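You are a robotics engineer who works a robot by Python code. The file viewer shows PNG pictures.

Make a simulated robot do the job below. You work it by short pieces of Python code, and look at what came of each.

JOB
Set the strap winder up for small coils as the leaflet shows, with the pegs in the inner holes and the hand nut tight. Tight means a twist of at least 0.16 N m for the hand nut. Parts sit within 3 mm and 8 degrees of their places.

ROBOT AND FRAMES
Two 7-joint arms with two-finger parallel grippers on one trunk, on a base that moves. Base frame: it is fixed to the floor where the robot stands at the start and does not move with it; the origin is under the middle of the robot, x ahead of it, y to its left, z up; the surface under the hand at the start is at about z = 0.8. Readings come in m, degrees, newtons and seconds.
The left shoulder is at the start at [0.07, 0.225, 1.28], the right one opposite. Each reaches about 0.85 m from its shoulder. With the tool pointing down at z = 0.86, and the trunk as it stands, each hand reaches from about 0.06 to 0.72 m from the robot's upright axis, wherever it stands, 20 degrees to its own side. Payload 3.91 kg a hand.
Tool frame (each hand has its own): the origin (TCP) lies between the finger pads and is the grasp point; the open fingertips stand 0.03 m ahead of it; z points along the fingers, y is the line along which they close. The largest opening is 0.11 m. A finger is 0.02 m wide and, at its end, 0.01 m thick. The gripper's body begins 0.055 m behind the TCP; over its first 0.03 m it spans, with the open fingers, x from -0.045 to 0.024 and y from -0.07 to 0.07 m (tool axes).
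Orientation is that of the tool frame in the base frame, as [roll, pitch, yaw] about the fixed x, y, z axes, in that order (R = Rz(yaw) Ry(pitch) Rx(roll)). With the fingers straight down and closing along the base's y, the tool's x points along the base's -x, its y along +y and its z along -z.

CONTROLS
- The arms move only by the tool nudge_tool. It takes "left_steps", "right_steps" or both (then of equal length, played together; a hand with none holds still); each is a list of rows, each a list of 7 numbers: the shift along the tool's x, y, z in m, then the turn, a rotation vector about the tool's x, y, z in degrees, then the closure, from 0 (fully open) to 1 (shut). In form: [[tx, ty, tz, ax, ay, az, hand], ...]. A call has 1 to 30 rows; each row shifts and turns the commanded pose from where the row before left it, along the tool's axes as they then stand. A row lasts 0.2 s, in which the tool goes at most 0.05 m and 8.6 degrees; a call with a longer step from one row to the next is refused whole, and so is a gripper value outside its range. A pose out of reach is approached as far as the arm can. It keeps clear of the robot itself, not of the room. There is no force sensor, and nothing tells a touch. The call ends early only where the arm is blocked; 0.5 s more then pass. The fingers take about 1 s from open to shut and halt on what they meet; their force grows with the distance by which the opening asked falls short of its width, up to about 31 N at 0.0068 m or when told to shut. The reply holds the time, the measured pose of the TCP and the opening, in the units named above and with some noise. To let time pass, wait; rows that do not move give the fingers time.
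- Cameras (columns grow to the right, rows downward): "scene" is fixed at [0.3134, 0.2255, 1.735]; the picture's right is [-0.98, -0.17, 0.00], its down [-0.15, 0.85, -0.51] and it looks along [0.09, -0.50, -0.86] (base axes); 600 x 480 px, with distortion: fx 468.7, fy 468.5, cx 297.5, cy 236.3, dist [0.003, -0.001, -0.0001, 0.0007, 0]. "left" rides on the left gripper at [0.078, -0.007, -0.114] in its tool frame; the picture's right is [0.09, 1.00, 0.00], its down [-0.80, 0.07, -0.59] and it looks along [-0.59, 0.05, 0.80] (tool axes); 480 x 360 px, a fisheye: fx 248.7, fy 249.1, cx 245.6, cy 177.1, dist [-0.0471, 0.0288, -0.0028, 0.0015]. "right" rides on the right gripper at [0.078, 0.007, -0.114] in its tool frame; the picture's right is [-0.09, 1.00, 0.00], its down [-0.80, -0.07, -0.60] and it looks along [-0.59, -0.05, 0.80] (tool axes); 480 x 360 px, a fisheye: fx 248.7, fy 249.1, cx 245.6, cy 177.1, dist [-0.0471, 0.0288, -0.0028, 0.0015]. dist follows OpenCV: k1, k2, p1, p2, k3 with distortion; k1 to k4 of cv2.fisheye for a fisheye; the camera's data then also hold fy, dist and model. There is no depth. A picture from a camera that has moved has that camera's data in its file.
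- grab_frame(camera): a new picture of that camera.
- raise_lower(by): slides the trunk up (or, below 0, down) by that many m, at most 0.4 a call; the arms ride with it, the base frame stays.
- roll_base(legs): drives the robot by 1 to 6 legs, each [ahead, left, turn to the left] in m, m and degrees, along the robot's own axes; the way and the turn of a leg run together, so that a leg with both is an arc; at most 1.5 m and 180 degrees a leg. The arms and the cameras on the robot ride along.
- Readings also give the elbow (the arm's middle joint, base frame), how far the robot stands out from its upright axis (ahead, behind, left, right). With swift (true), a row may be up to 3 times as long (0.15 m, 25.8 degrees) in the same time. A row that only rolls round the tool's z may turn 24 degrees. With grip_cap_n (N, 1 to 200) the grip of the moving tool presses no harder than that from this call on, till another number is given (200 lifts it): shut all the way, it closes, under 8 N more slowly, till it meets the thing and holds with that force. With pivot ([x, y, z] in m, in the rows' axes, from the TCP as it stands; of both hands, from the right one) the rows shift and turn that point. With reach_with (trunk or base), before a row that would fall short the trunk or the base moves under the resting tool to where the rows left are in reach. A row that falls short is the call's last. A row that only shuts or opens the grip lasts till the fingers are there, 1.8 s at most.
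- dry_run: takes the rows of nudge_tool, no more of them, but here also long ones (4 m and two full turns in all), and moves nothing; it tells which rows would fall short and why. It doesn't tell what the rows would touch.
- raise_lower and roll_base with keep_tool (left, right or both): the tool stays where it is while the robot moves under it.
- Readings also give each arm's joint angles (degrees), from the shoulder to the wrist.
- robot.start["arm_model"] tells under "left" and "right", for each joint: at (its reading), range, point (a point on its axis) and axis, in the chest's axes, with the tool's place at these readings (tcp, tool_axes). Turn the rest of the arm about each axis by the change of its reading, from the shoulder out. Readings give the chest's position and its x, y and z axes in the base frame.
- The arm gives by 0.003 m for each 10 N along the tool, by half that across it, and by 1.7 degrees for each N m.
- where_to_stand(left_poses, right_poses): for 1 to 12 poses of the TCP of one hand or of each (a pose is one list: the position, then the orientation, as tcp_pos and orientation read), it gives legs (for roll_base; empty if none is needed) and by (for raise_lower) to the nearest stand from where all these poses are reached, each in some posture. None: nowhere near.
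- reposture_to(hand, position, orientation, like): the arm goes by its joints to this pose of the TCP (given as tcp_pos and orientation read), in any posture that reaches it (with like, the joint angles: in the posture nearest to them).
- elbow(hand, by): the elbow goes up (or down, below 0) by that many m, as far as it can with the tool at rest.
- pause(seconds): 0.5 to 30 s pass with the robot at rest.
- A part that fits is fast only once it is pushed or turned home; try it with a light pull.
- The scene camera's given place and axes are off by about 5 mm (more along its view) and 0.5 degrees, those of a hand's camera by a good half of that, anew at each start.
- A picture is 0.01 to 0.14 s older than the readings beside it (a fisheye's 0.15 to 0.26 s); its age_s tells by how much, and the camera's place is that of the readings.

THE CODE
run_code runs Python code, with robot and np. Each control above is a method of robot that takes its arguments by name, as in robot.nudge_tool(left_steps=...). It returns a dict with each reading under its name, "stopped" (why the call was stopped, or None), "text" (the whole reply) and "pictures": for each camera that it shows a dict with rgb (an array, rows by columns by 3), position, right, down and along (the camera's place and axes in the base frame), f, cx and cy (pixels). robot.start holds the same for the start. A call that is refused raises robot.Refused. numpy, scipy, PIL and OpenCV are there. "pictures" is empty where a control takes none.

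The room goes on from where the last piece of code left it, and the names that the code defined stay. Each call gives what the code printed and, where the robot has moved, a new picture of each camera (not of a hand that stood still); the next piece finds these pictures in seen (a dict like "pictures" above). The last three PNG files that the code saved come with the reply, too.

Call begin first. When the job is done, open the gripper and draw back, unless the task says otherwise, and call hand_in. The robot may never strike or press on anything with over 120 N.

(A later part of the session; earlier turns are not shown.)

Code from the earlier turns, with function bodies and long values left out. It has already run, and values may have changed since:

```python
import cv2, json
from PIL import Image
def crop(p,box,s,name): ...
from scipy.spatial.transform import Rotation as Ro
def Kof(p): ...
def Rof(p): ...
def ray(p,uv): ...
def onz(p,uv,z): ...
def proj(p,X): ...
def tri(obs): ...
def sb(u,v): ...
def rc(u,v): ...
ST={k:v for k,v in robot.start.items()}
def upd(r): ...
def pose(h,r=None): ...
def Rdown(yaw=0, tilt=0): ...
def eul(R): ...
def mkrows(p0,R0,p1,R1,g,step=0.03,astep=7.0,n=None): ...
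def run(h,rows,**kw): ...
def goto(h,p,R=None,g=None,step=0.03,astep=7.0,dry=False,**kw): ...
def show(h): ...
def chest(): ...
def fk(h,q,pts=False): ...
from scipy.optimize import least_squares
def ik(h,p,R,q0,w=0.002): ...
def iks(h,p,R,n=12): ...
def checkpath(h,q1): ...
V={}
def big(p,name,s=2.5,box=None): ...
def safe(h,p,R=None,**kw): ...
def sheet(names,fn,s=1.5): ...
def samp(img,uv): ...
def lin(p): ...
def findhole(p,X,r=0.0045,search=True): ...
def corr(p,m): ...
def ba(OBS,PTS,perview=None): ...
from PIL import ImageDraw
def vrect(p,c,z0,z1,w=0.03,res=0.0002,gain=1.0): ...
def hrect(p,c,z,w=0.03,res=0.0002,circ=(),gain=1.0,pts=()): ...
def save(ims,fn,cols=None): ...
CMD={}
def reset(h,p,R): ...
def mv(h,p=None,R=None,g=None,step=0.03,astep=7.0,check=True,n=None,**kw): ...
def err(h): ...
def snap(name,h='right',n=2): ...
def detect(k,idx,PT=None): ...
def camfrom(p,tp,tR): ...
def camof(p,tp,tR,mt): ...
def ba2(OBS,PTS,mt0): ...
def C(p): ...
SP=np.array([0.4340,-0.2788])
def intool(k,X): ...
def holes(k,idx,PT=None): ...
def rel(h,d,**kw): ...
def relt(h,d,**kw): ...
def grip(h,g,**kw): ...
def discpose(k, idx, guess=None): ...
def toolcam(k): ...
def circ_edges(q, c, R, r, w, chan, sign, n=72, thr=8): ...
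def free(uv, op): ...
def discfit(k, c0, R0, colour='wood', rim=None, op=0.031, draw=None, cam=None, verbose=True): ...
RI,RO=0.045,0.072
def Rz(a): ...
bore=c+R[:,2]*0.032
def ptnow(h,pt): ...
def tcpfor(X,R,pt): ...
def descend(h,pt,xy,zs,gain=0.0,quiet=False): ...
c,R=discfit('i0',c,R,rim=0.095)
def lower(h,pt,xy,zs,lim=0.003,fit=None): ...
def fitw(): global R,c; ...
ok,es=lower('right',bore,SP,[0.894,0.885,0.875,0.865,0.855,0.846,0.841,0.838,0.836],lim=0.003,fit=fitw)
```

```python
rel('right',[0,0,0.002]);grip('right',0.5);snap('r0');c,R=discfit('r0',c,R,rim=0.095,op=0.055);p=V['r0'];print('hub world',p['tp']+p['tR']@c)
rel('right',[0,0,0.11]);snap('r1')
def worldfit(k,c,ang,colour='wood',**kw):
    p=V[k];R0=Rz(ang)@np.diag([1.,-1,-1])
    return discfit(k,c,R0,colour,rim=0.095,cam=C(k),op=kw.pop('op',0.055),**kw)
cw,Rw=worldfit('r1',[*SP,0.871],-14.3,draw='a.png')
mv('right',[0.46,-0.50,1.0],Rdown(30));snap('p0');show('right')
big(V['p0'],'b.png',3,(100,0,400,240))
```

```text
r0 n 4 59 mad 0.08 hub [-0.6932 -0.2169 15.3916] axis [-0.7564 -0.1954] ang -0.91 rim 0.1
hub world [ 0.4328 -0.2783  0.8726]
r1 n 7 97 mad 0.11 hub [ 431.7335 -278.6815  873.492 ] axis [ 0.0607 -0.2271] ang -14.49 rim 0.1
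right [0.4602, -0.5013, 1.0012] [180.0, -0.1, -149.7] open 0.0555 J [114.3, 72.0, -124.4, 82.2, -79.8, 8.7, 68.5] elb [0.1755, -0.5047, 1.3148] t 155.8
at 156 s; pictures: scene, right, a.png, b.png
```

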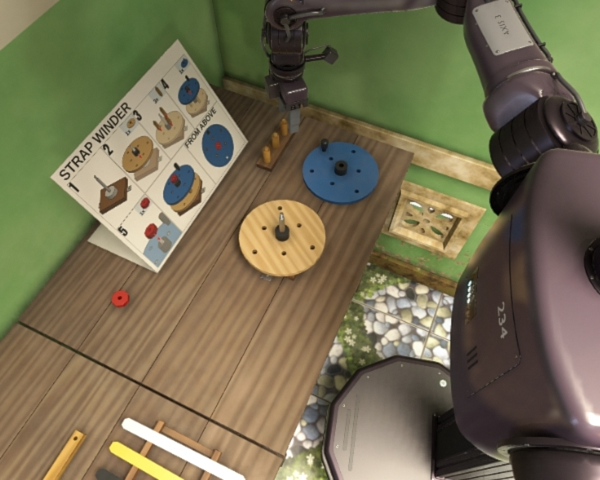

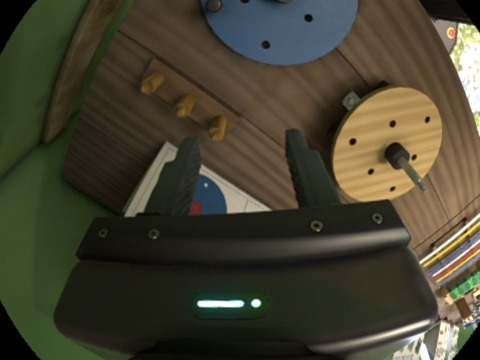

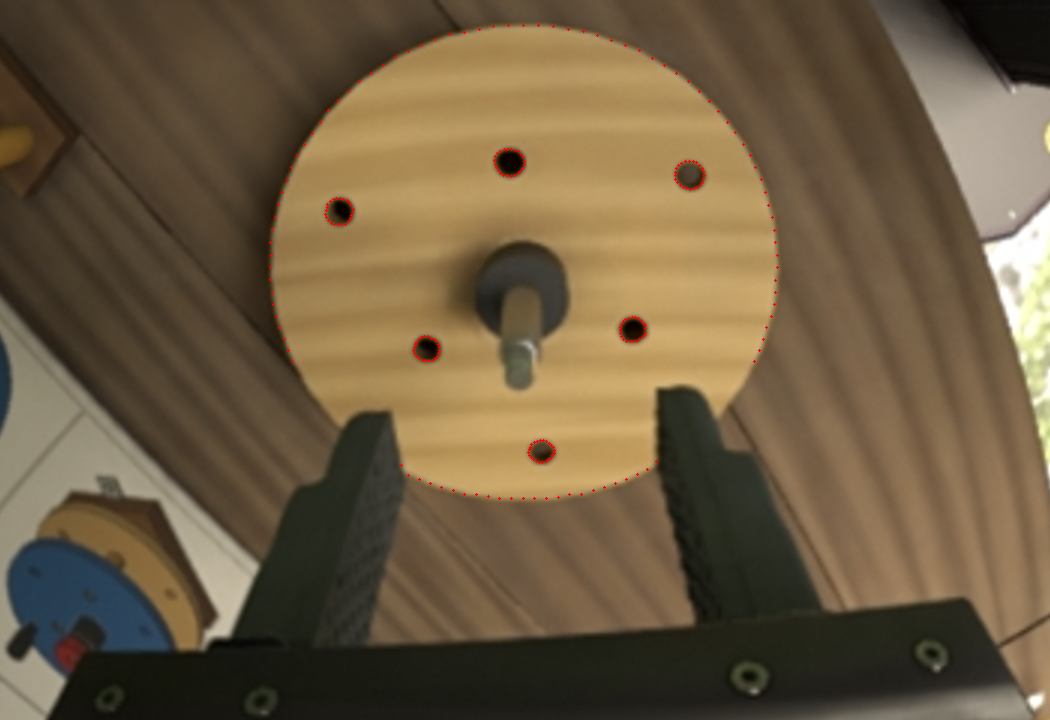

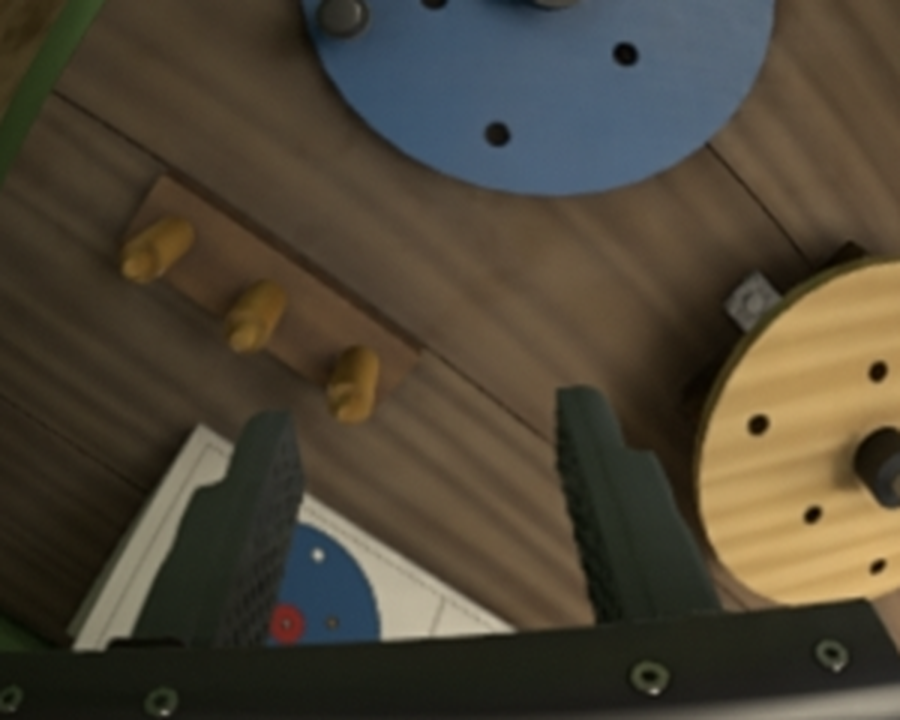

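```python
def pb(u,v): return (100+u/3-.33,v/3-.33)
def s25(u,v): return (u/2.5-.3,v/2.5-.3)
PG=[]
for a,b,cc in [((343,411),(614,516),(262,410)),((238,340),(529,508),(201,402)),((134,267),(442,497),(147,394))]:
    X,e=tri([(C('p0'),pb(*a)),(C('b1'),s25(*b)),(C('s1'),s25(*cc))]);print(X,e);PG.append(X)
save([vrect(n,PG[0],0.795,0.875,0.02,0.00012,gain=1.5) for n in('s1','w1','i0','r0','p0')],'a.png')
nrm=np.array([np.sin(np.radians(-14.3))*-1,np.cos(np.radians(14.3)),0]);print(nrm)
# wall/rail lines: intersect planes from two views, look along the table normal
def line2d(k,uv):
    p=C(k);d=ray(p,uv)[0];return np.array([p['position']@nrm,p['position'][2]]),np.array([d@nrm,d[2]])
for nm,a,b in[('table end',s25(320,145),s25(217,110)),('rail in',s25(301,145),s25(215,110)),('rail wall',s25(225,145),s25(155,110))]:
    o1,d1=line2d('b1',a);o2,d2=line2d('b2',b);t=np.linalg.solve(np.c_[d1,-d2],o2-o1);print(nm,o1+t[0]*d1)
print([X@nrm for X in PG])
```

```text
[ 0.5209 -0.5099  0.8571] [array([-0.3, -0.5]), array([ 0.5, -0.1]), array([-0. ,  0.3])]
[ 0.5085 -0.5571  0.8589] [array([ 0.4, -0. ]), array([-0.2, -0.5]), array([-0.1,  0.6])]
[ 0.4955 -0.6046  0.8599] [array([0.4, 0.4]), array([-0.2, -0.9]), array([-0.2,  0.6])]
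[0.247 0.969 0.   ]
table end [-0.5564  0.7937]
rail in [-0.5963  0.739 ]
rail wall [-0.6512  0.7487]
[np.float64(-0.36545100047982365), np.float64(-0.4142238757334347), np.float64(-0.4635263235836883)]
at 156 s; pictures: a.png
```

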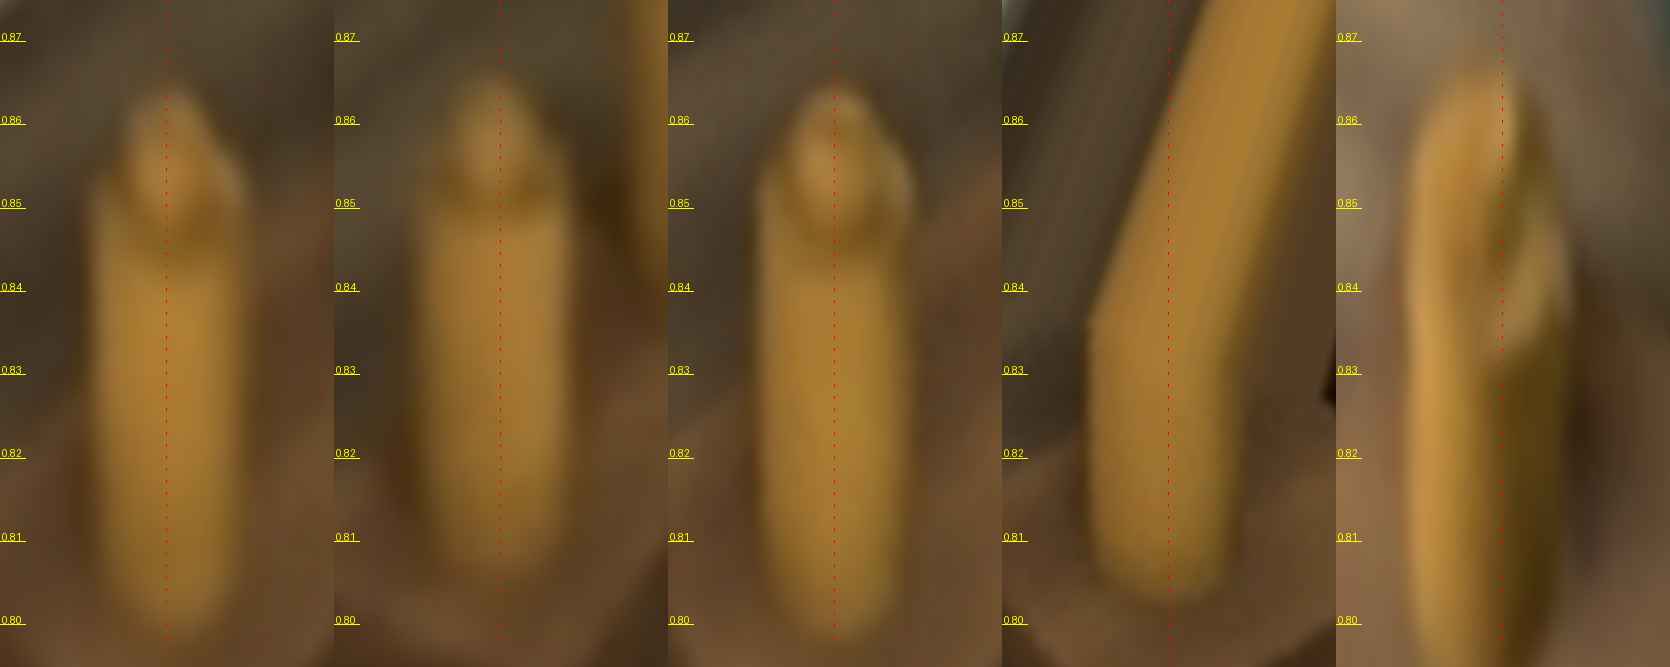

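```python
mv('right',[0.47,-0.50,1.03],Rdown(-10))
r=upd(robot.raise_lower(by=-0.06,keep_tool='right'));show('right');show('left');print(err('right'),ST['chest position'])
for X in PG: print(goto('right',[X[0],X[1],0.855],Rdown(-14),dry=True))
```

```text
right [0.4708, -0.5012, 1.0312] [179.9, -0.2, 169.8] open 0.0555 J [136.6, 64.1, -142.7, 80.3, -84.3, 20.0, 108.5] elb [0.1808, -0.4903, 1.3125] t 159.0
left [0.3298, 0.4502, 1.1187] [-179.9, 0.0, -180.0] open 0.1099 J [16.6, 134.2, -15.3, 118.6, -71.9, 39.3, 112.5] elb [0.0308, 0.4447, 1.4202] t 159.0
(array([ 0.8, -1.2,  1.2]), array([ 0.13,  0.18, -0.2 ])) [0.0042, -0.0007, 1.2209]
every row is in reach
every row is in reach
every row is in reach
at 159 s; pictures: scene, right, left
```

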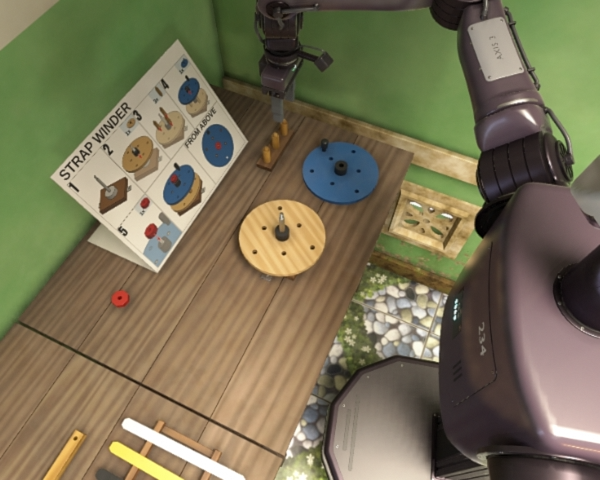

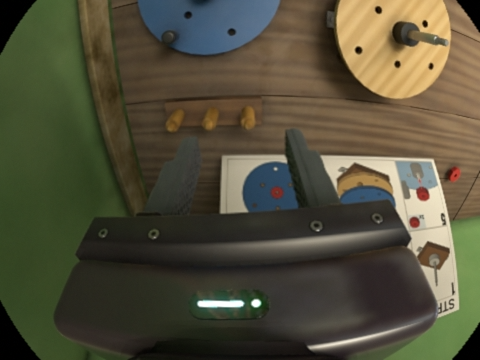

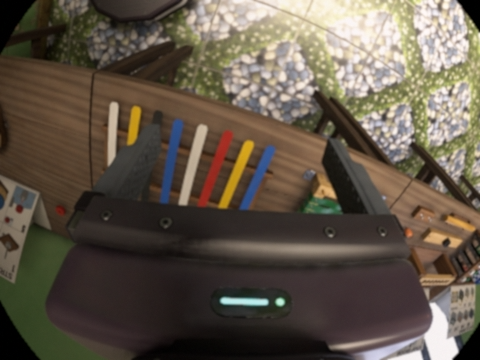

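```python
snap('L1',n=3)
im=Image.fromarray(V['L1']['rgb']).crop((200,140,480,330)).rotate(180).resize((1400,950),Image.BICUBIC);im.save('c.png')
mv('right',[PG[0][0],PG[0][1],0.96],Rdown(-14.3),g=0.68)
mv('right',[PG[0][0],PG[0][1],0.90]);snap('p1',n=3);show('right');print(err('right'))
big(V['p1'],'a.png',5,(110,50,330,210))
save([hrect('p1',X,0.850,0.02,0.0001,circ=(0.009,),gain=1.4) for X in PG]+[hrect('p1',X,0.812,0.02,0.0001,circ=(0.009,),gain=1.4) for X in PG],'b.png',3)
```

```text
right [0.5225, -0.5111, 0.9004] [-180.0, 0.1, 165.7] open 0.0353 J [104.6, 57.2, -128.6, 63.3, -69.2, 18.5, 111.2] elb [0.2434, -0.4698, 1.2488] t 162.0
(array([ 1.6, -1.2,  0.4]), array([-0.02, -0.1 , -0.  ]))
at 162 s; pictures: scene, right, c.png, a.png, b.png
```

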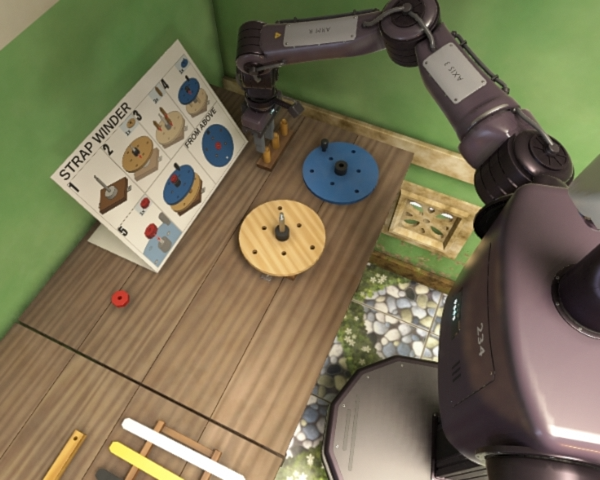

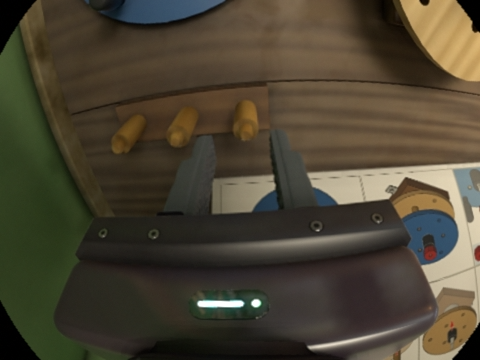

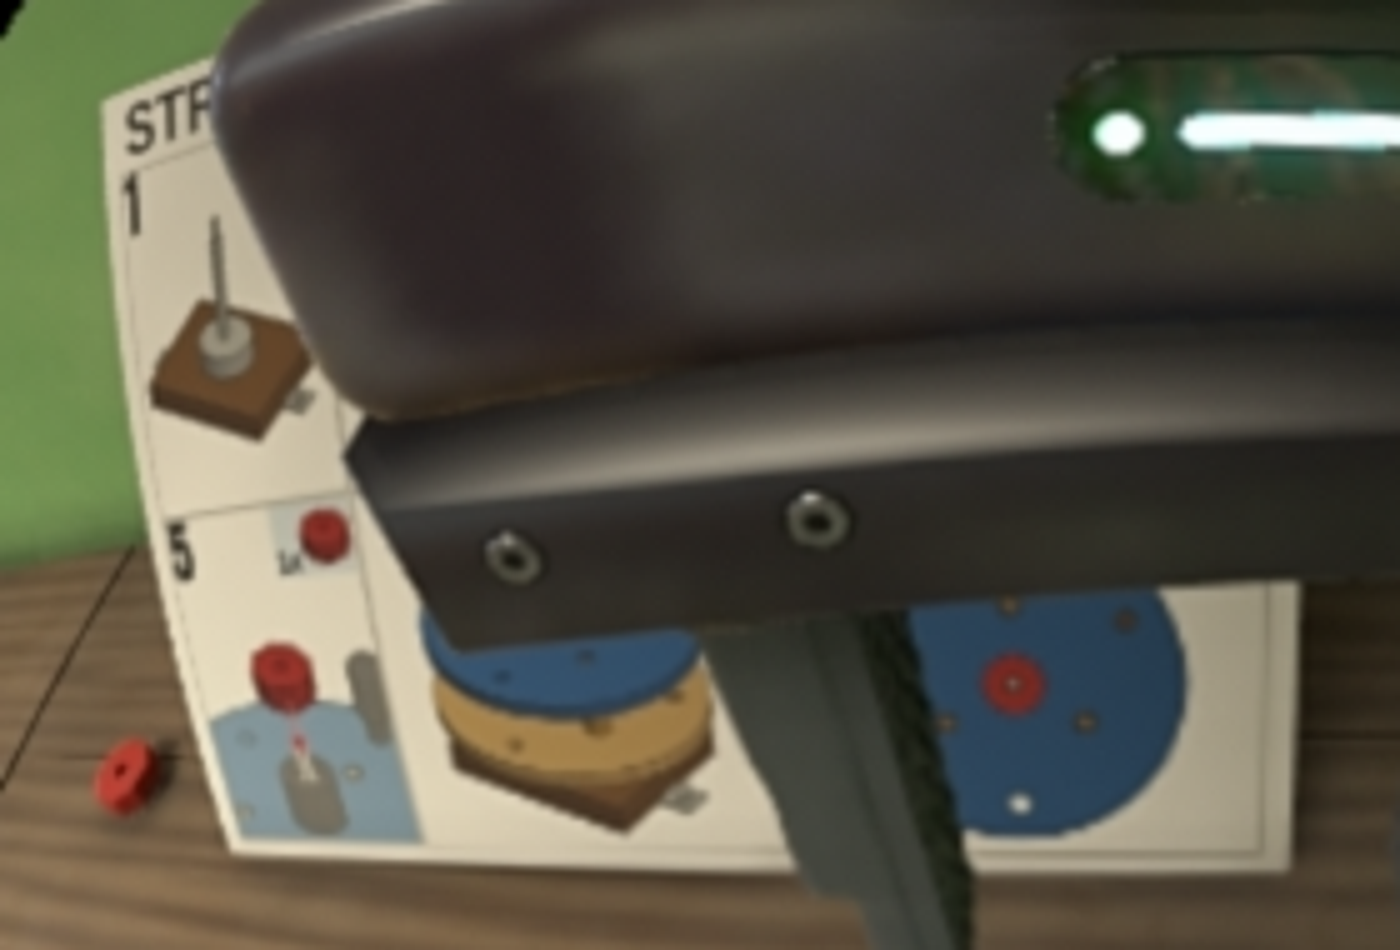

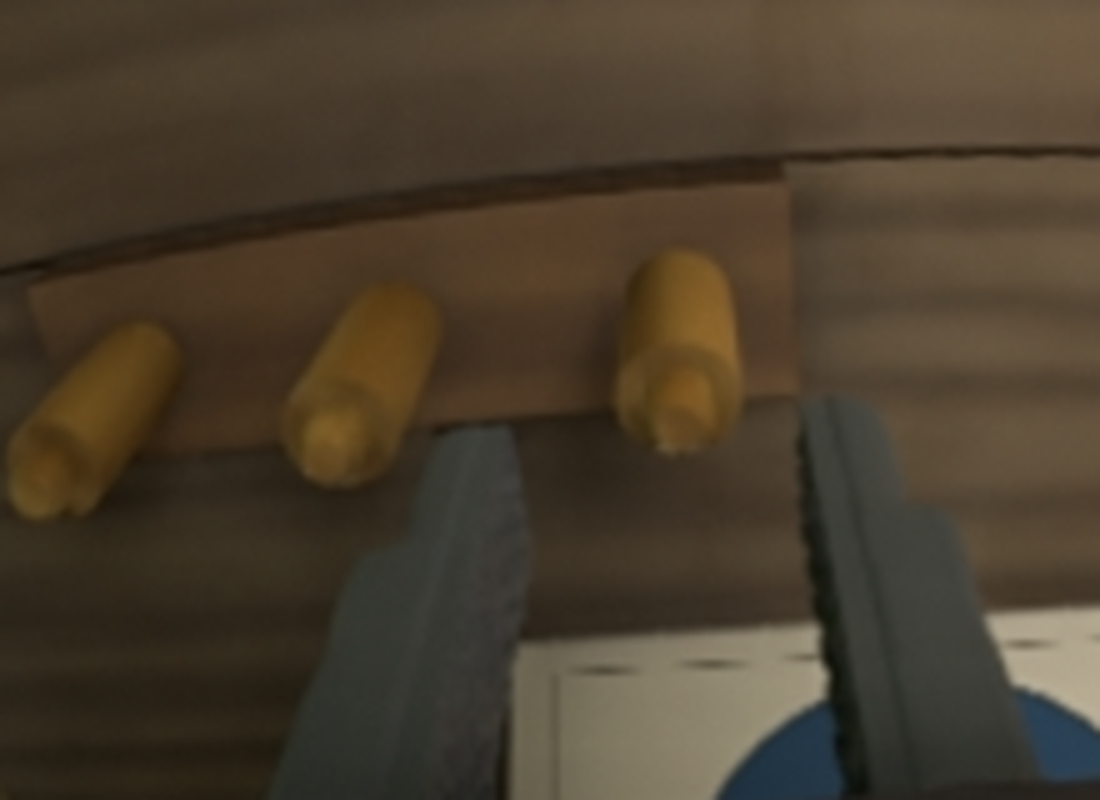

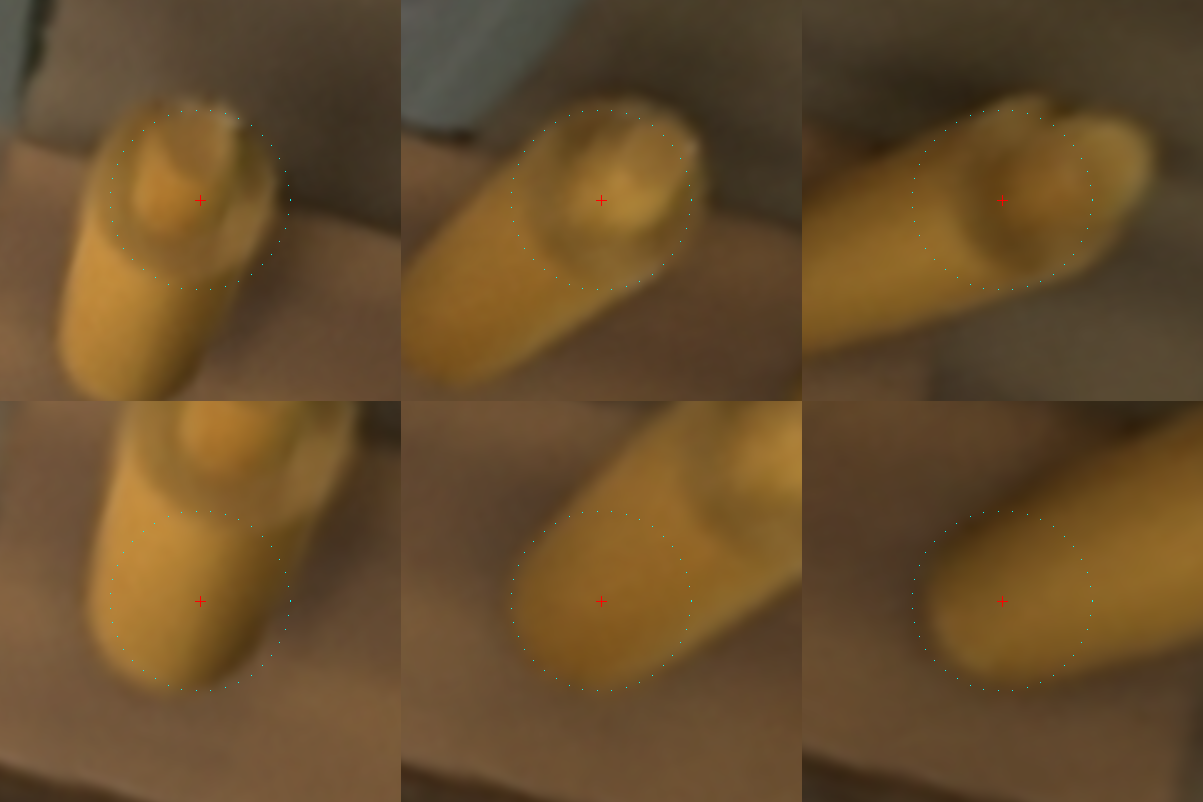

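```python
def pegpts(q,b,ax,r,Lb,parts='blt'):
    # b: centre of the body's bottom face; ax: unit vector up the peg. Returns outline points and outward directions
    v=q['position']-b;e1=v-ax*(v@ax);D=np.linalg.norm(e1);e1/=D;e2=np.cross(ax,e1);al=np.arccos(r/D);Pp=[];N=[]
    def add(a,h): n=np.cos(a)*e1+np.sin(a)*e2;Pp.append(b+r*n+h*ax);N.append(n)
    if 'b' in parts:
        for a in np.linspace(-1.3,1.3,15): add(a,0)
    if 'l' in parts:
        for h in np.linspace(0.002,Lb-0.002,10): add(al,h);add(-al,h)
    if 't' in parts:
        for a in np.linspace(1.7,2.45,5): add(a,Lb);add(-a,Lb)
    return np.array(Pp),np.array(N)
def yel(q):
    g=q['rgb'].astype(float);return (g[...,0]+g[...,1])/2-g[...,2]
def edges(q,Pp,N,ch,w=3.0,sign=-1):
    uv=proj(q,Pp);n=proj(q,Pp+N*0.0005)-uv;n/=np.linalg.norm(n,axis=1)[:,None]
    ts=np.linspace(-w,w,61);im=samp(ch,uv[:,None]+n[:,None]*ts[None,:,None]);d=sign*np.gradient(im,ts,axis=1);i=d.argmax(1)
    ok=(i>1)&(i<59)&(d.max(1)>3)
    return uv+n*ts[i][:,None],n,ok
def pegfit(qs,b,ax,r=0.009,Lb=0.038,fr='xy',parts='blt',draw=None,ch=yel):
    ax=np.array(ax,float);x=np.r_[b,0,0,r,Lb];idx=[dict(x=0,y=1,z=2,a=3,b=4,r=5,L=6)[c] for c in fr]
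    def un(x):
        a=ax+[x[3],x[4],0];return x[:3],a/np.linalg.norm(a),x[5],x[6]
    for it in range(3):
        E=[edges(q,*pegpts(q,*un(x),parts),ch(q),5 if it==0 else 2.5) for q in qs]
        def f(y):
            z=x.copy();z[idx]=y
            return np.concatenate([(((proj(q,pegpts(q,*un(z),parts)[0])-e)*n).sum(1))[ok] for q,(e,n,ok) in zip(qs,E)])
        s=least_squares(f,x[idx],x_scale=0.001,loss='cauchy',f_scale=0.3);x[idx]=s.x
    print('peg',x[:3]*1e3,'tilt',np.degrees(x[3:5]),'r,L',x[5:]*1e3,'mad %.2f n %d'%(np.median(np.abs(s.fun)),len(s.fun)))
    if draw:
        q=qs[0];u0=proj(q,un(x)[0]+un(x)[1]*0.02).round().astype(int)-40;im=Image.fromarray(q['rgb']).crop((*u0,*(u0+80))).resize((720,720),Image.BICUBIC);dr=ImageDraw.Draw(im)
        for u in (proj(q,pegpts(q,*un(x),'blt')[0])-u0+.5)*9: dr.ellipse([u[0]-1.5,u[1]-1.5,u[0]+1.5,u[1]+1.5],fill='cyan')
        for u in (E[0][0][E[0][2]]-u0+.5)*9: dr.ellipse([u[0]-1.5,u[1]-1.5,u[0]+1.5,u[1]+1.5],fill='red')
        im.save(draw)
    return un(x)
for X in PG: pegfit([C('p1'),C('p0'),C('L1'),C('b1')],[X[0],X[1],0.812],[0,0,1],fr='xyzrL')
for X in PG: pegfit([C('p1')],[X[0],X[1],0.812],[0,0,1],fr='xyrL',draw='a.png')
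b,_,_,_=pegfit([toolcam('p1')],intool('p1',[*PG[0][:2],0.812]),[0,0,-1],fr='xyrL',draw='b.png')
```

```text
code32:4: RuntimeWarning: invalid value encountered in arccos
  v=q['position']-b;e1=v-ax*(v@ax);D=np.linalg.norm(e1);e1/=D;e2=np.cross(ax,e1);al=np.arccos(r/D);Pp=[];N=[]
peg [ 520.6879 -507.5606  813.726 ] tilt [0. 0.] r,L [ 9.0136 38.5845] mad 0.27 n 172
peg [ 507.8385 -556.2383  814.8807] tilt [0. 0.] r,L [ 8.7268 39.8379] mad 0.33 n 179
peg [ 495.0909 -604.6334  815.3068] tilt [0. 0.] r,L [ 8.7339 38.9558] mad 0.30 n 180
peg [ 521.3081 -507.7645  812.    ] tilt [0. 0.] r,L [ 9.1388 39.5944] mad 0.19 n 44
peg [ 508.6769 -557.3029  812.    ] tilt [0. 0.] r,L [ 8.9195 40.592 ] mad 0.17 n 45
peg [ 495.9903 -606.72    812.    ] tilt [0. 0.] r,L [ 8.975 39.737] mad 0.19 n 44
peg [ 2.1163  2.9367 88.3966] tilt [0. 0.] r,L [ 9.1386 39.8596] mad 0.18 n 44
at 162 s; pictures: a.png, b.png
```

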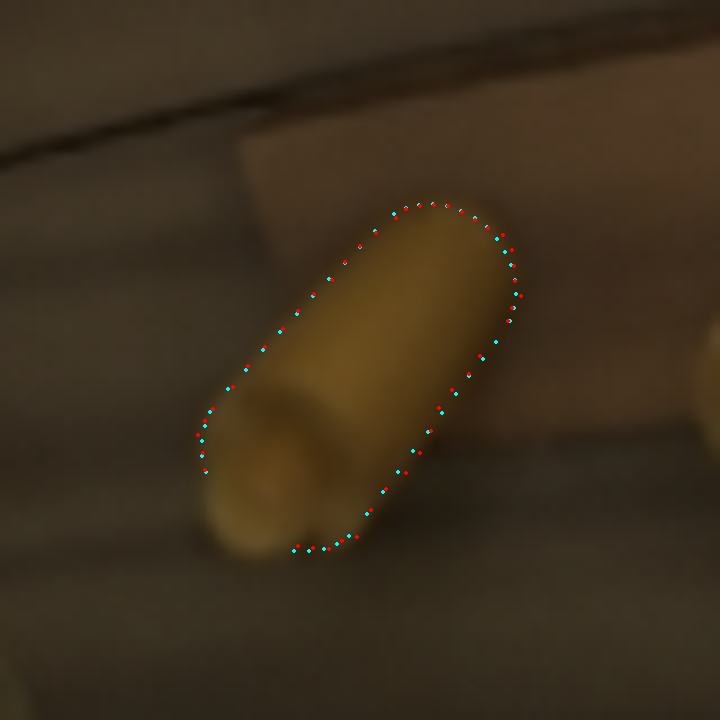

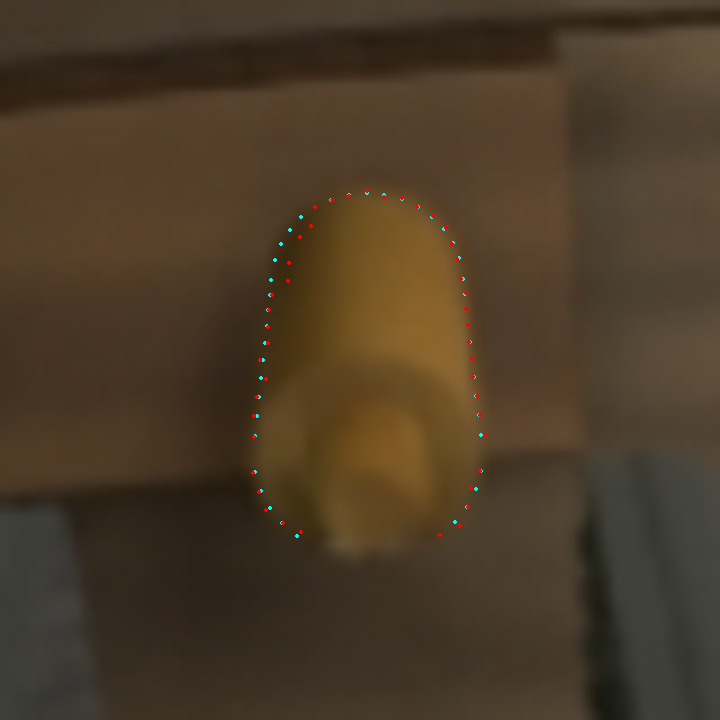

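```python
def sat(q):
    g=q['rgb'].astype(float)+6;return 100*np.log((g[...,0]+g[...,1])/2/g[...,2])
ZB=0.8125
def peg_in_tool(name,X,draw=None,parts='blt'):
    p=snap(name,n=3);zt=(p['tp'][2]+CMD['right'][0][2])/2-ZB;g=intool(name,[X[0],X[1],ZB]);g[2]=zt
    up=p['tR'].T@[0,0,1.]
    b,ax,_,_=pegfit([toolcam(name)],g,up,Lb=0.04,fr='xy',ch=sat,draw=draw,parts=parts);return b,ax
PG=[np.array(x) for x in([0.5210,-0.5078],[0.5084,-0.5565],[0.4958,-0.6052])]
relt('right',[0.002,0.0028,0.025],step=0.01);b,ax=peg_in_tool('p2',PG[0]);print(err('right'))
relt('right',[b[0],b[1]-0.0002,0.020],step=0.01);b,ax=peg_in_tool('p3',PG[0],'a.png');print(err('right'));show('right')
```

```text
peg [ 0.9765  0.2426 62.75  ] tilt [0. 0.] r,L [ 9. 40.] mad 0.45 n 41
(array([ 1.2, -1.3,  0.5]), array([-0.02, -0.1 , -0.  ]))
peg [-1.4276  0.353  43.55  ] tilt [0. 0.] r,L [ 9. 40.] mad 0.57 n 43
(array([ 0.1, -0.7,  2.1]), array([-0.02, -0.1 , -0.  ]))
right [0.5188, -0.5071, 0.8571] [-180.0, 0.1, 165.7] open 0.0353 J [97.9, 56.4, -127.3, 62.2, -63.9, 17.7, 112.8] elb [0.2488, -0.4658, 1.2307] t 164.9
at 165 s; pictures: scene, right, a.png
```

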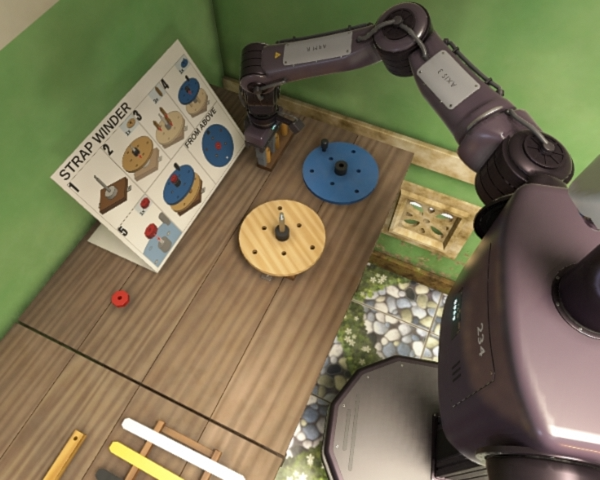

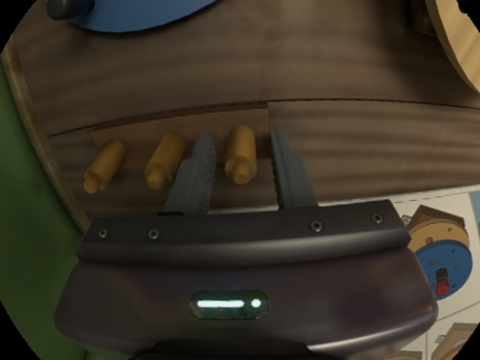

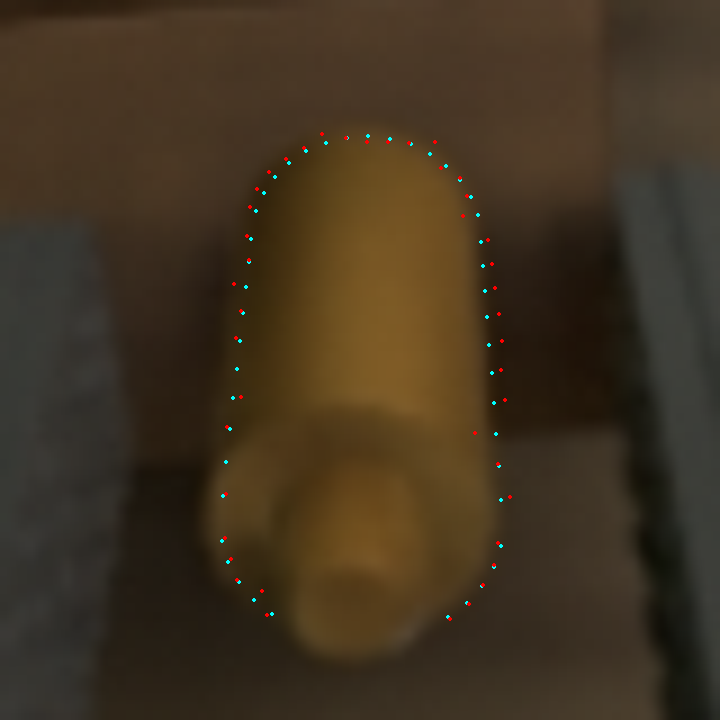

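```python
def lum(q):
    g=q['rgb'].astype(float);return 3*(g[...,0]*0.35+g[...,1]*0.65)
for k in('p2','p3'):
    p=V[k];g=intool(k,[*PG[0],ZB]);up=p['tR'].T@[0,0,1.]
    for ch in(yel,lum):
        pegfit([toolcam(k)],g,up,Lb=0.04,fr='xy',ch=ch)
        pegfit([toolcam(k)],g,up,Lb=0.04,fr='xyab',ch=ch)
q=toolcam('p3');q['rgb']=np.clip(q['rgb']*2.0,0,255).astype(np.uint8)
pegfit([q],g,up,Lb=0.04,fr='xy',ch=lum,draw='a.png')
```

```text
peg [ 0.3116 -0.461  63.0002] tilt [0. 0.] r,L [ 9. 40.] mad 0.30 n 45
peg [ 0.4577 -0.3171 63.0002] tilt [-0.4316 -0.4606] r,L [ 9. 40.] mad 0.21 n 45
peg [ 0.4293 -0.4953 63.0002] tilt [0. 0.] r,L [ 9. 40.] mad 0.26 n 41
peg [ 0.5099 -0.5328 63.0002] tilt [-0.2868  0.044 ] r,L [ 9. 40.] mad 0.25 n 41
peg [-1.5872 -0.395  44.604 ] tilt [0. 0.] r,L [ 9. 40.] mad 0.25 n 45
peg [-1.3534 -0.3138 44.604 ] tilt [-2.2877 -0.0909] r,L [ 9. 40.] mad 0.30 n 45
peg [-1.252  -0.3103 44.604 ] tilt [0. 0.] r,L [ 9. 40.] mad 0.27 n 38
peg [-1.153  -0.1461 44.604 ] tilt [-1.7666 -0.5318] r,L [ 9. 40.] mad 0.32 n 38
peg [-1.252  -0.3103 44.604 ] tilt [0. 0.] r,L [ 9. 40.] mad 0.27 n 38
at 165 s; pictures: a.png
```

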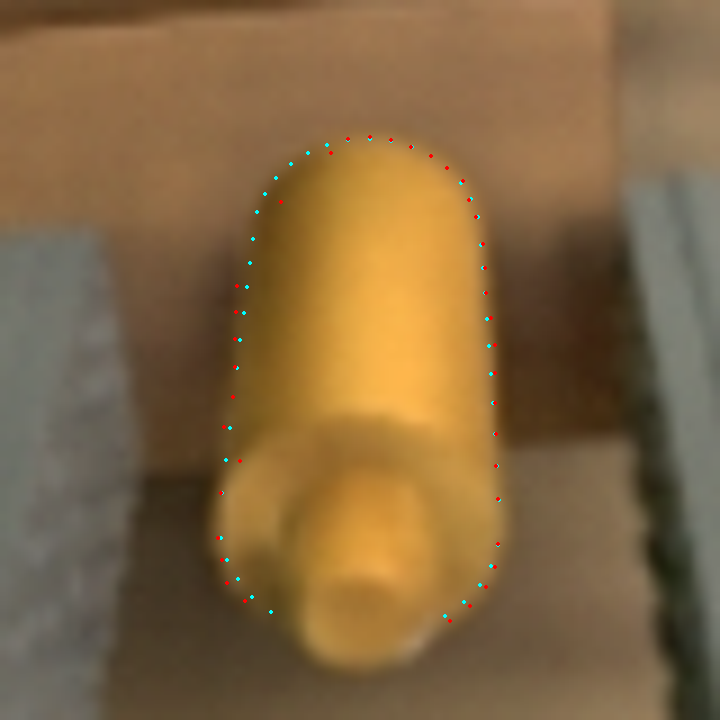

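```python
def peg_in_tool(name,X,draw=None,parts='blt',fr='xy'):
    p=snap(name,n=3);zt=(p['tp'][2]+CMD['right'][0][2]+0.0008)/2-ZB;g=intool(name,[X[0],X[1],ZB]);g[2]=zt
    up=p['tR'].T@[0,0,1.]
    b,ax,_,_=pegfit([toolcam(name)],g,up,Lb=0.04,fr=fr,ch=yel,draw=draw,parts=parts);return b,ax
relt('right',[-0.001,-0.0005,0]);b,ax=peg_in_tool('p4',PG[0]);print(err('right'))
grip('right',1.0);b,ax=peg_in_tool('p5',PG[0]);print(err('right'));show('right')
rel('right',[0,0,0.004],step=0.002);snap('p6');print(err('right'))
rel('right',[0,0,0.036],step=0.006);snap('p7',n=3);print(err('right'));show('right')
pegfit([toolcam('p7')],b,ax,Lb=0.04,fr='xy',ch=yel)
def zoom(k,box=(200,105,280,195),s=6,gain=1.8): return np.clip(gain*np.array(Image.fromarray(V[k]['rgb']).crop(box).resize(((box[2]-box[0])*s,(box[3]-box[1])*s),Image.BICUBIC)),0,255).astype(np.uint8)
save([zoom(k) for k in('p4','p5','p7')],'a.png')
```

```text
peg [ 0.0965 -0.138  43.55  ] tilt [0. 0.] r,L [ 9. 40.] mad 0.24 n 45
(array([ 1.8, -1.2,  1.3]), array([-0.02, -0.1 , -0.  ]))
peg [ 0.7476  0.0848 43.15  ] tilt [0. 0.] r,L [ 9. 40.] mad 0.46 n 43
(array([ 1.1, -0.6,  0.5]), array([-0.,  0., -0.]))
right [0.5206, -0.5077, 0.8555] [-180.0, 0.0, 165.7] open 0.017 J [93.8, 56.6, -121.3, 59.9, -65.9, 15.5, 110.4] elb [0.2521, -0.4684, 1.2281] t 167.2
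(array([ 0.9, -1.8,  0. ]), array([-0.,  0., -0.]))
(array([-0.7, -2.1,  0.9]), array([-0. ,  0. ,  0.1]))
right [0.5188, -0.5092, 0.8959] [-180.0, 0.0, 165.8] open 0.017 J [98.8, 58.6, -120.1, 62.6, -71.6, 14.3, 109.4] elb [0.2413, -0.4702, 1.2426] t 170.8
peg [ 0.8911  0.1841 43.15  ] tilt [0. 0.] r,L [ 9. 40.] mad 0.53 n 43
at 171 s; pictures: scene, right, a.png
```

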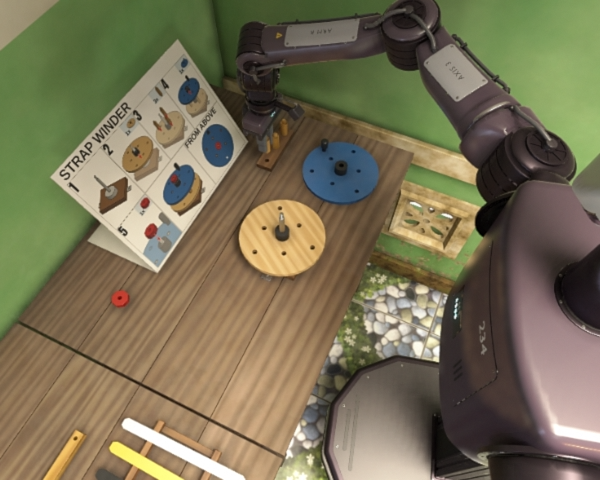

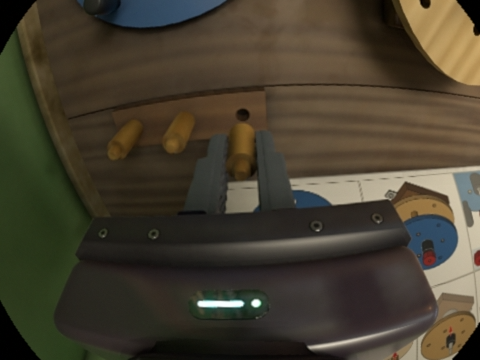

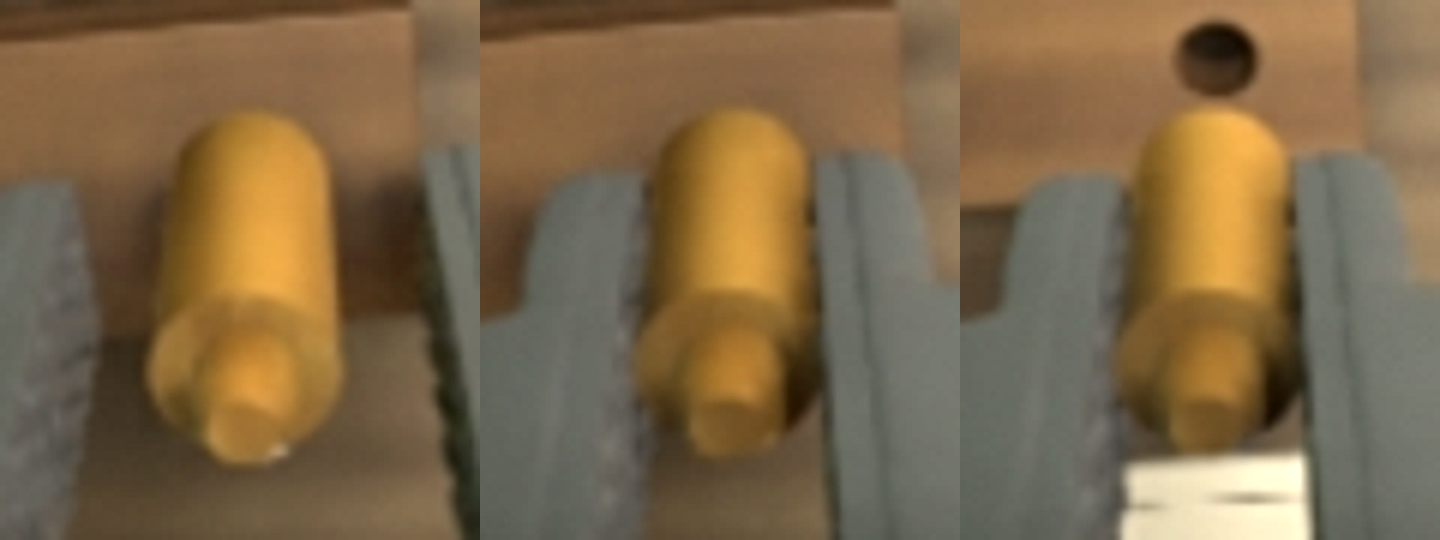

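```python
def gmask(op,cyls=(),cam=None):
    q=toolcam('p7');m=np.zeros((360,480),np.uint8)
    def hull(X,q=q): cv2.fillConvexPoly(m,cv2.convexHull(np.round(proj(q,X)).astype(np.int32)),1)
    import itertools
    for s in(1,-1):
        hull([[x,s*y,z] for x in(-0.011,0.011) for y in(op/2,op/2+0.012) for z in(0.031,0.0)])
        hull([[x,s*y,z] for x in(-0.011,0.013) for y in(op/2,op/2+0.022) for z in(0.014,-0.02,-0.05)])
    cv2.fillPoly(m,[np.array([[75,215],[405,195],[445,300],[440,360],[50,360],[50,300]])],1)
    for qq,a,b,r in cyls:
        th=np.linspace(0,6.28,16);o=np.c_[np.cos(th),np.sin(th),0*th]*r;hull(np.r_[a+o,b+o],qq)
    return cv2.dilate(m,np.ones((5,5),np.uint8))
MASK=None
def free(uv,op):
    m=MASK if MASK is not None else gmask(op)
    if len(uv)==0: return np.zeros(0,bool)
    i=np.round(uv).astype(int);return m[i[:,1].clip(0,359),i[:,0].clip(0,479)]==0
def discfit(k,c0,R0,colour='wood',rim=0.095,op=0.031,draw=None,cam=None,verbose=True,bore=True,fixtilt=False):
    q=cam or toolcam(k);g=q['rgb'].astype(float);mx=g.max(2)
    rimch=(g[...,1]+g[...,0])/2 if colour=='wood' else g[...,2]-g[...,0]
    H=[np.array([r*np.cos(a),r*np.sin(a),0.022]) for r,a0 in((RI,0),(RO,np.pi/3)) for a in a0+np.arange(3)*2*np.pi/3]
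    c,R=np.array(c0,float),R0.copy()
    for it in range(4):
        w=0.004 if it==0 else 0.002;E=[]
        for hc in H+([np.zeros(3)] if bore else []):
            r=0.0051 if hc[2] else 0.0062
            e=circ_edges(q,c+R@hc,R,r,w,mx,1,24,3)
            if hc[2]: e=e[free(e,op)]
            if len(e)>=(18 if it else 14): E.append((hc,None,e))
        e=circ_edges(q,c+R@[0,0,0.022],R,rim,0.006 if it==0 else 0.003,rimch,-1,120,4);e=e[free(e,op)];E.append((np.array([0,0,0.022]),'rim',e))
        rays=[ray(q,e) for _,_,e in E]
        def f(x):
            R2=Ro.from_rotvec(x[3:6]).as_matrix()@R;c2=c+x[:3];out=[]
            for (hc,t,e),d in zip(E,rays):
                o=R2.T@(q['position']-c2)-hc;d=d@R2;pt=o+d*(-o[2]/d[:,2])[:,None];rr=np.hypot(pt[:,0],pt[:,1])
                out.append(rr-(rim if t else rr.mean()))
            return np.concatenate(out+[x[3:5]*(1.0 if fixtilt else 0.001),x[5:]*0.001])*1e3
        s=least_squares(f,np.zeros(6),x_scale=0.001,loss='soft_l1' if it==0 else 'cauchy',f_scale=0.2)
        c=c+s.x[:3];R=Ro.from_rotvec(s.x[3:6]).as_matrix()@R
    if verbose: print(k,'n',len(E),len(E[-1][2]),'mad %.2f'%np.median(np.abs(s.fun)),'hub',np.round(c*1e3,2),'axis',np.round(np.degrees(R[:2,2]),2),'ang %.2f'%np.degrees(np.arctan2(R[1,0],R[0,0])))
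    if draw:
        rgb=q['rgb'].copy()
        if MASK is not None: rgb[(MASK>0)&(cv2.erode(MASK,np.ones((3,3),np.uint8))==0)]=(0,200,200)
        im=Image.fromarray(rgb).resize((1440,1080),Image.BICUBIC);dr=ImageDraw.Draw(im)
        for _,_,e in E:
            for u in e*3+1: dr.ellipse([u[0]-1,u[1]-1,u[0]+1,u[1]+1],fill='red')
        im.crop((200,0,1250,720)).save(draw)
    return c,R
WD=dict(c=np.array([0.4332,-0.2786,0.872]),ang=-14.5);PLACED=[]
def holew(i,z=0.850): a=np.radians(WD['ang']+120*i);return np.array([WD['c'][0]+RI*np.cos(a),WD['c'][1]+RI*np.sin(a),z])
def seewood(name,held=None,draw=None,n=2):
    global MASK
    p=snap(name,n=n);q=C(name);up=np.array([0,0,1.]);cy=[(q,WD['c']-up*0.022,WD['c'],0.017),(q,WD['c'],WD['c']+up*0.067,0.007)]
    cy+=[(q,holew(i),holew(i)+up*0.05,0.010) for i in PLACED]
    if held is not None: cy.append((toolcam(name),held,held-[0,0,0.05],0.0095))
    MASK=gmask(ST['right_opening'],cy)
    c,R=discfit(name,intool(name,WD['c']),p['tR'].T@Rz(WD['ang'])@np.diag([1.,-1,-1]),bore=False,draw=draw,verbose=False);MASK=None
    Rw=p['tR']@R;ang=np.degrees(np.arctan2(Rw[1,0],Rw[0,0]))
    print(name,'world hub',np.round((p['tp']+p['tR']@c)*1e3,1),'ang %.2f'%ang,'tilt in tool',np.round(np.degrees(R[:2,2]),2))
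    WD['ang']=ang
    return [c+R@[RI*np.cos(-i*2*np.pi/3),RI*np.sin(-i*2*np.pi/3),0.022] for i in range(3)],c,R
pb_=np.array([0.0004,0.0002,0.0433])
mv('right',[0.50,-0.49,1.02]);mv('right',[*holew(2)[:2],1.02],Rdown(45.6));mv('right',[*holew(2)[:2],0.93]);show('right')
Hs,c,R=seewood('a0',pb_,'a.png');print((Hs[2]-pb_)*1e3)
pegfit([toolcam('a0')],pb_,ax,Lb=0.04,fr='xy',ch=yel)
save([zoom(k) for k in('p7','a0')],'b.png')
```

```text
right [0.4035, -0.3116, 0.9308] [179.8, -0.1, -134.5] open 0.017 J [123.0, 64.8, -135.2, 117.9, -70.8, 5.1, 93.1] elb [0.1932, -0.4935, 1.2895] t 175.7
a0 world hub [ 434.1 -279.2  873. ] ang -14.13 tilt in tool [-0.1  -0.25]
[-0.1881 -0.0535 36.7754]
peg [-1.1064 -0.1698 43.3   ] tilt [0. 0.] r,L [ 9. 40.] mad 0.43 n 20
at 176 s; pictures: scene, right, a.png, b.png
```

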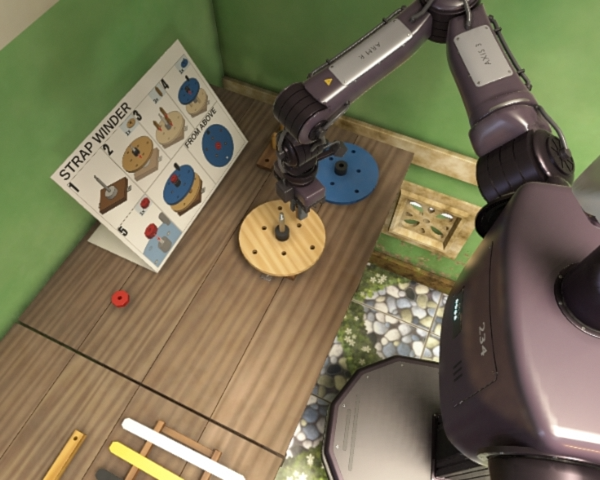

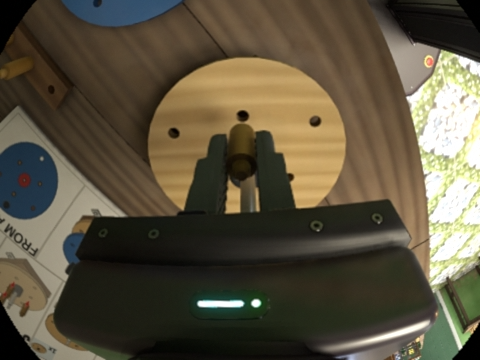

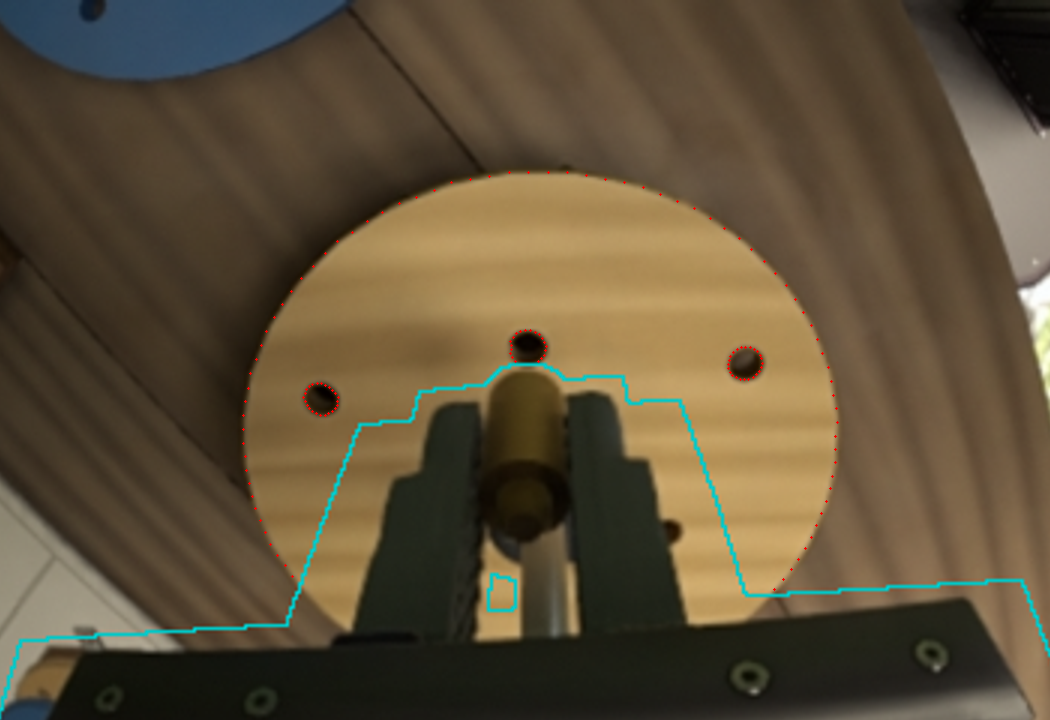

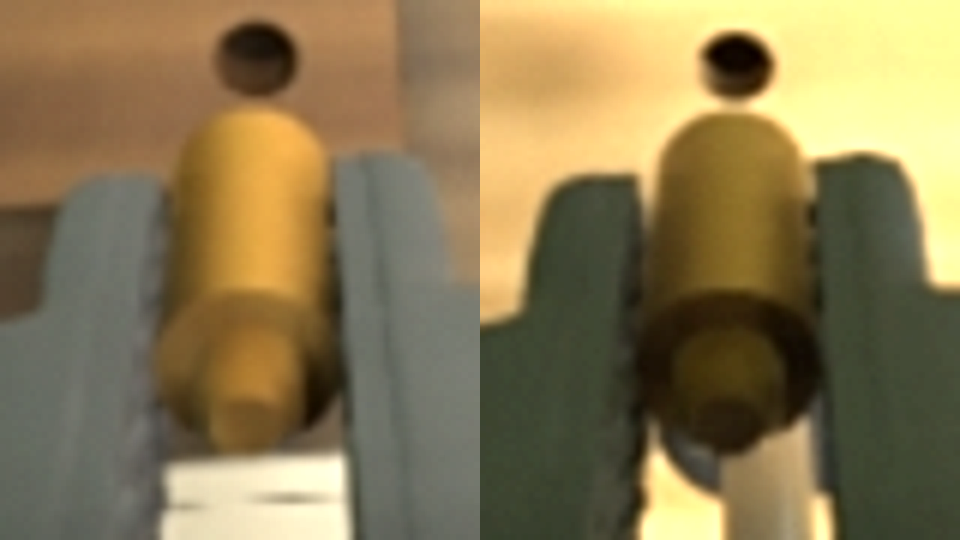

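```python
def insert(i,pb,gaps,servo=True):
    for gp in gaps:
        Hs,c,R=seewood('tmp',pb);d=Hs[i]-pb;print('  offset',np.round(d*1e3,2),'cmderr',*err('right'))
        if gp is None: return d
        lat=d[:2]*(0.8 if servo else 0)
        assert np.abs(lat).max()<0.005
        relt('right',[lat[0],lat[1],d[2]-gp],step=0.006)
insert(2,pb_,[0.022,0.014,0.012,None])
```

```text
tmp world hub [ 434.  -279.1  873. ] ang -14.16 tilt in tool [-0.17 -0.3 ]
  offset [-0.24 -0.05 36.94] cmderr [ 1.6 -0.7  1.3] [-0.    0.28 -0.1 ]
tmp world hub [ 433.6 -279.2  872.3] ang -14.12 tilt in tool [-0.2  -0.21]
  offset [-0.72  0.93 21.75] cmderr [ 1.4 -1.9  0.2] [-0.    0.28 -0.1 ]
tmp world hub [ 432.1 -279.7  872.2] ang -14.17 tilt in tool [-0.22 -0.22]
  offset [-0.28 -0.03 14.07] cmderr [-0.5 -2.3  0.2] [-0.    0.28 -0.1 ]
tmp world hub [ 432.8 -278.9  872.3] ang -14.05 tilt in tool [-0.15 -0.18]
  offset [-0.18 -0.15 11.44] cmderr [ 0.1 -1.6 -0.1] [-0.    0.28 -0.1 ]
at 181 s; pictures: scene, right
```

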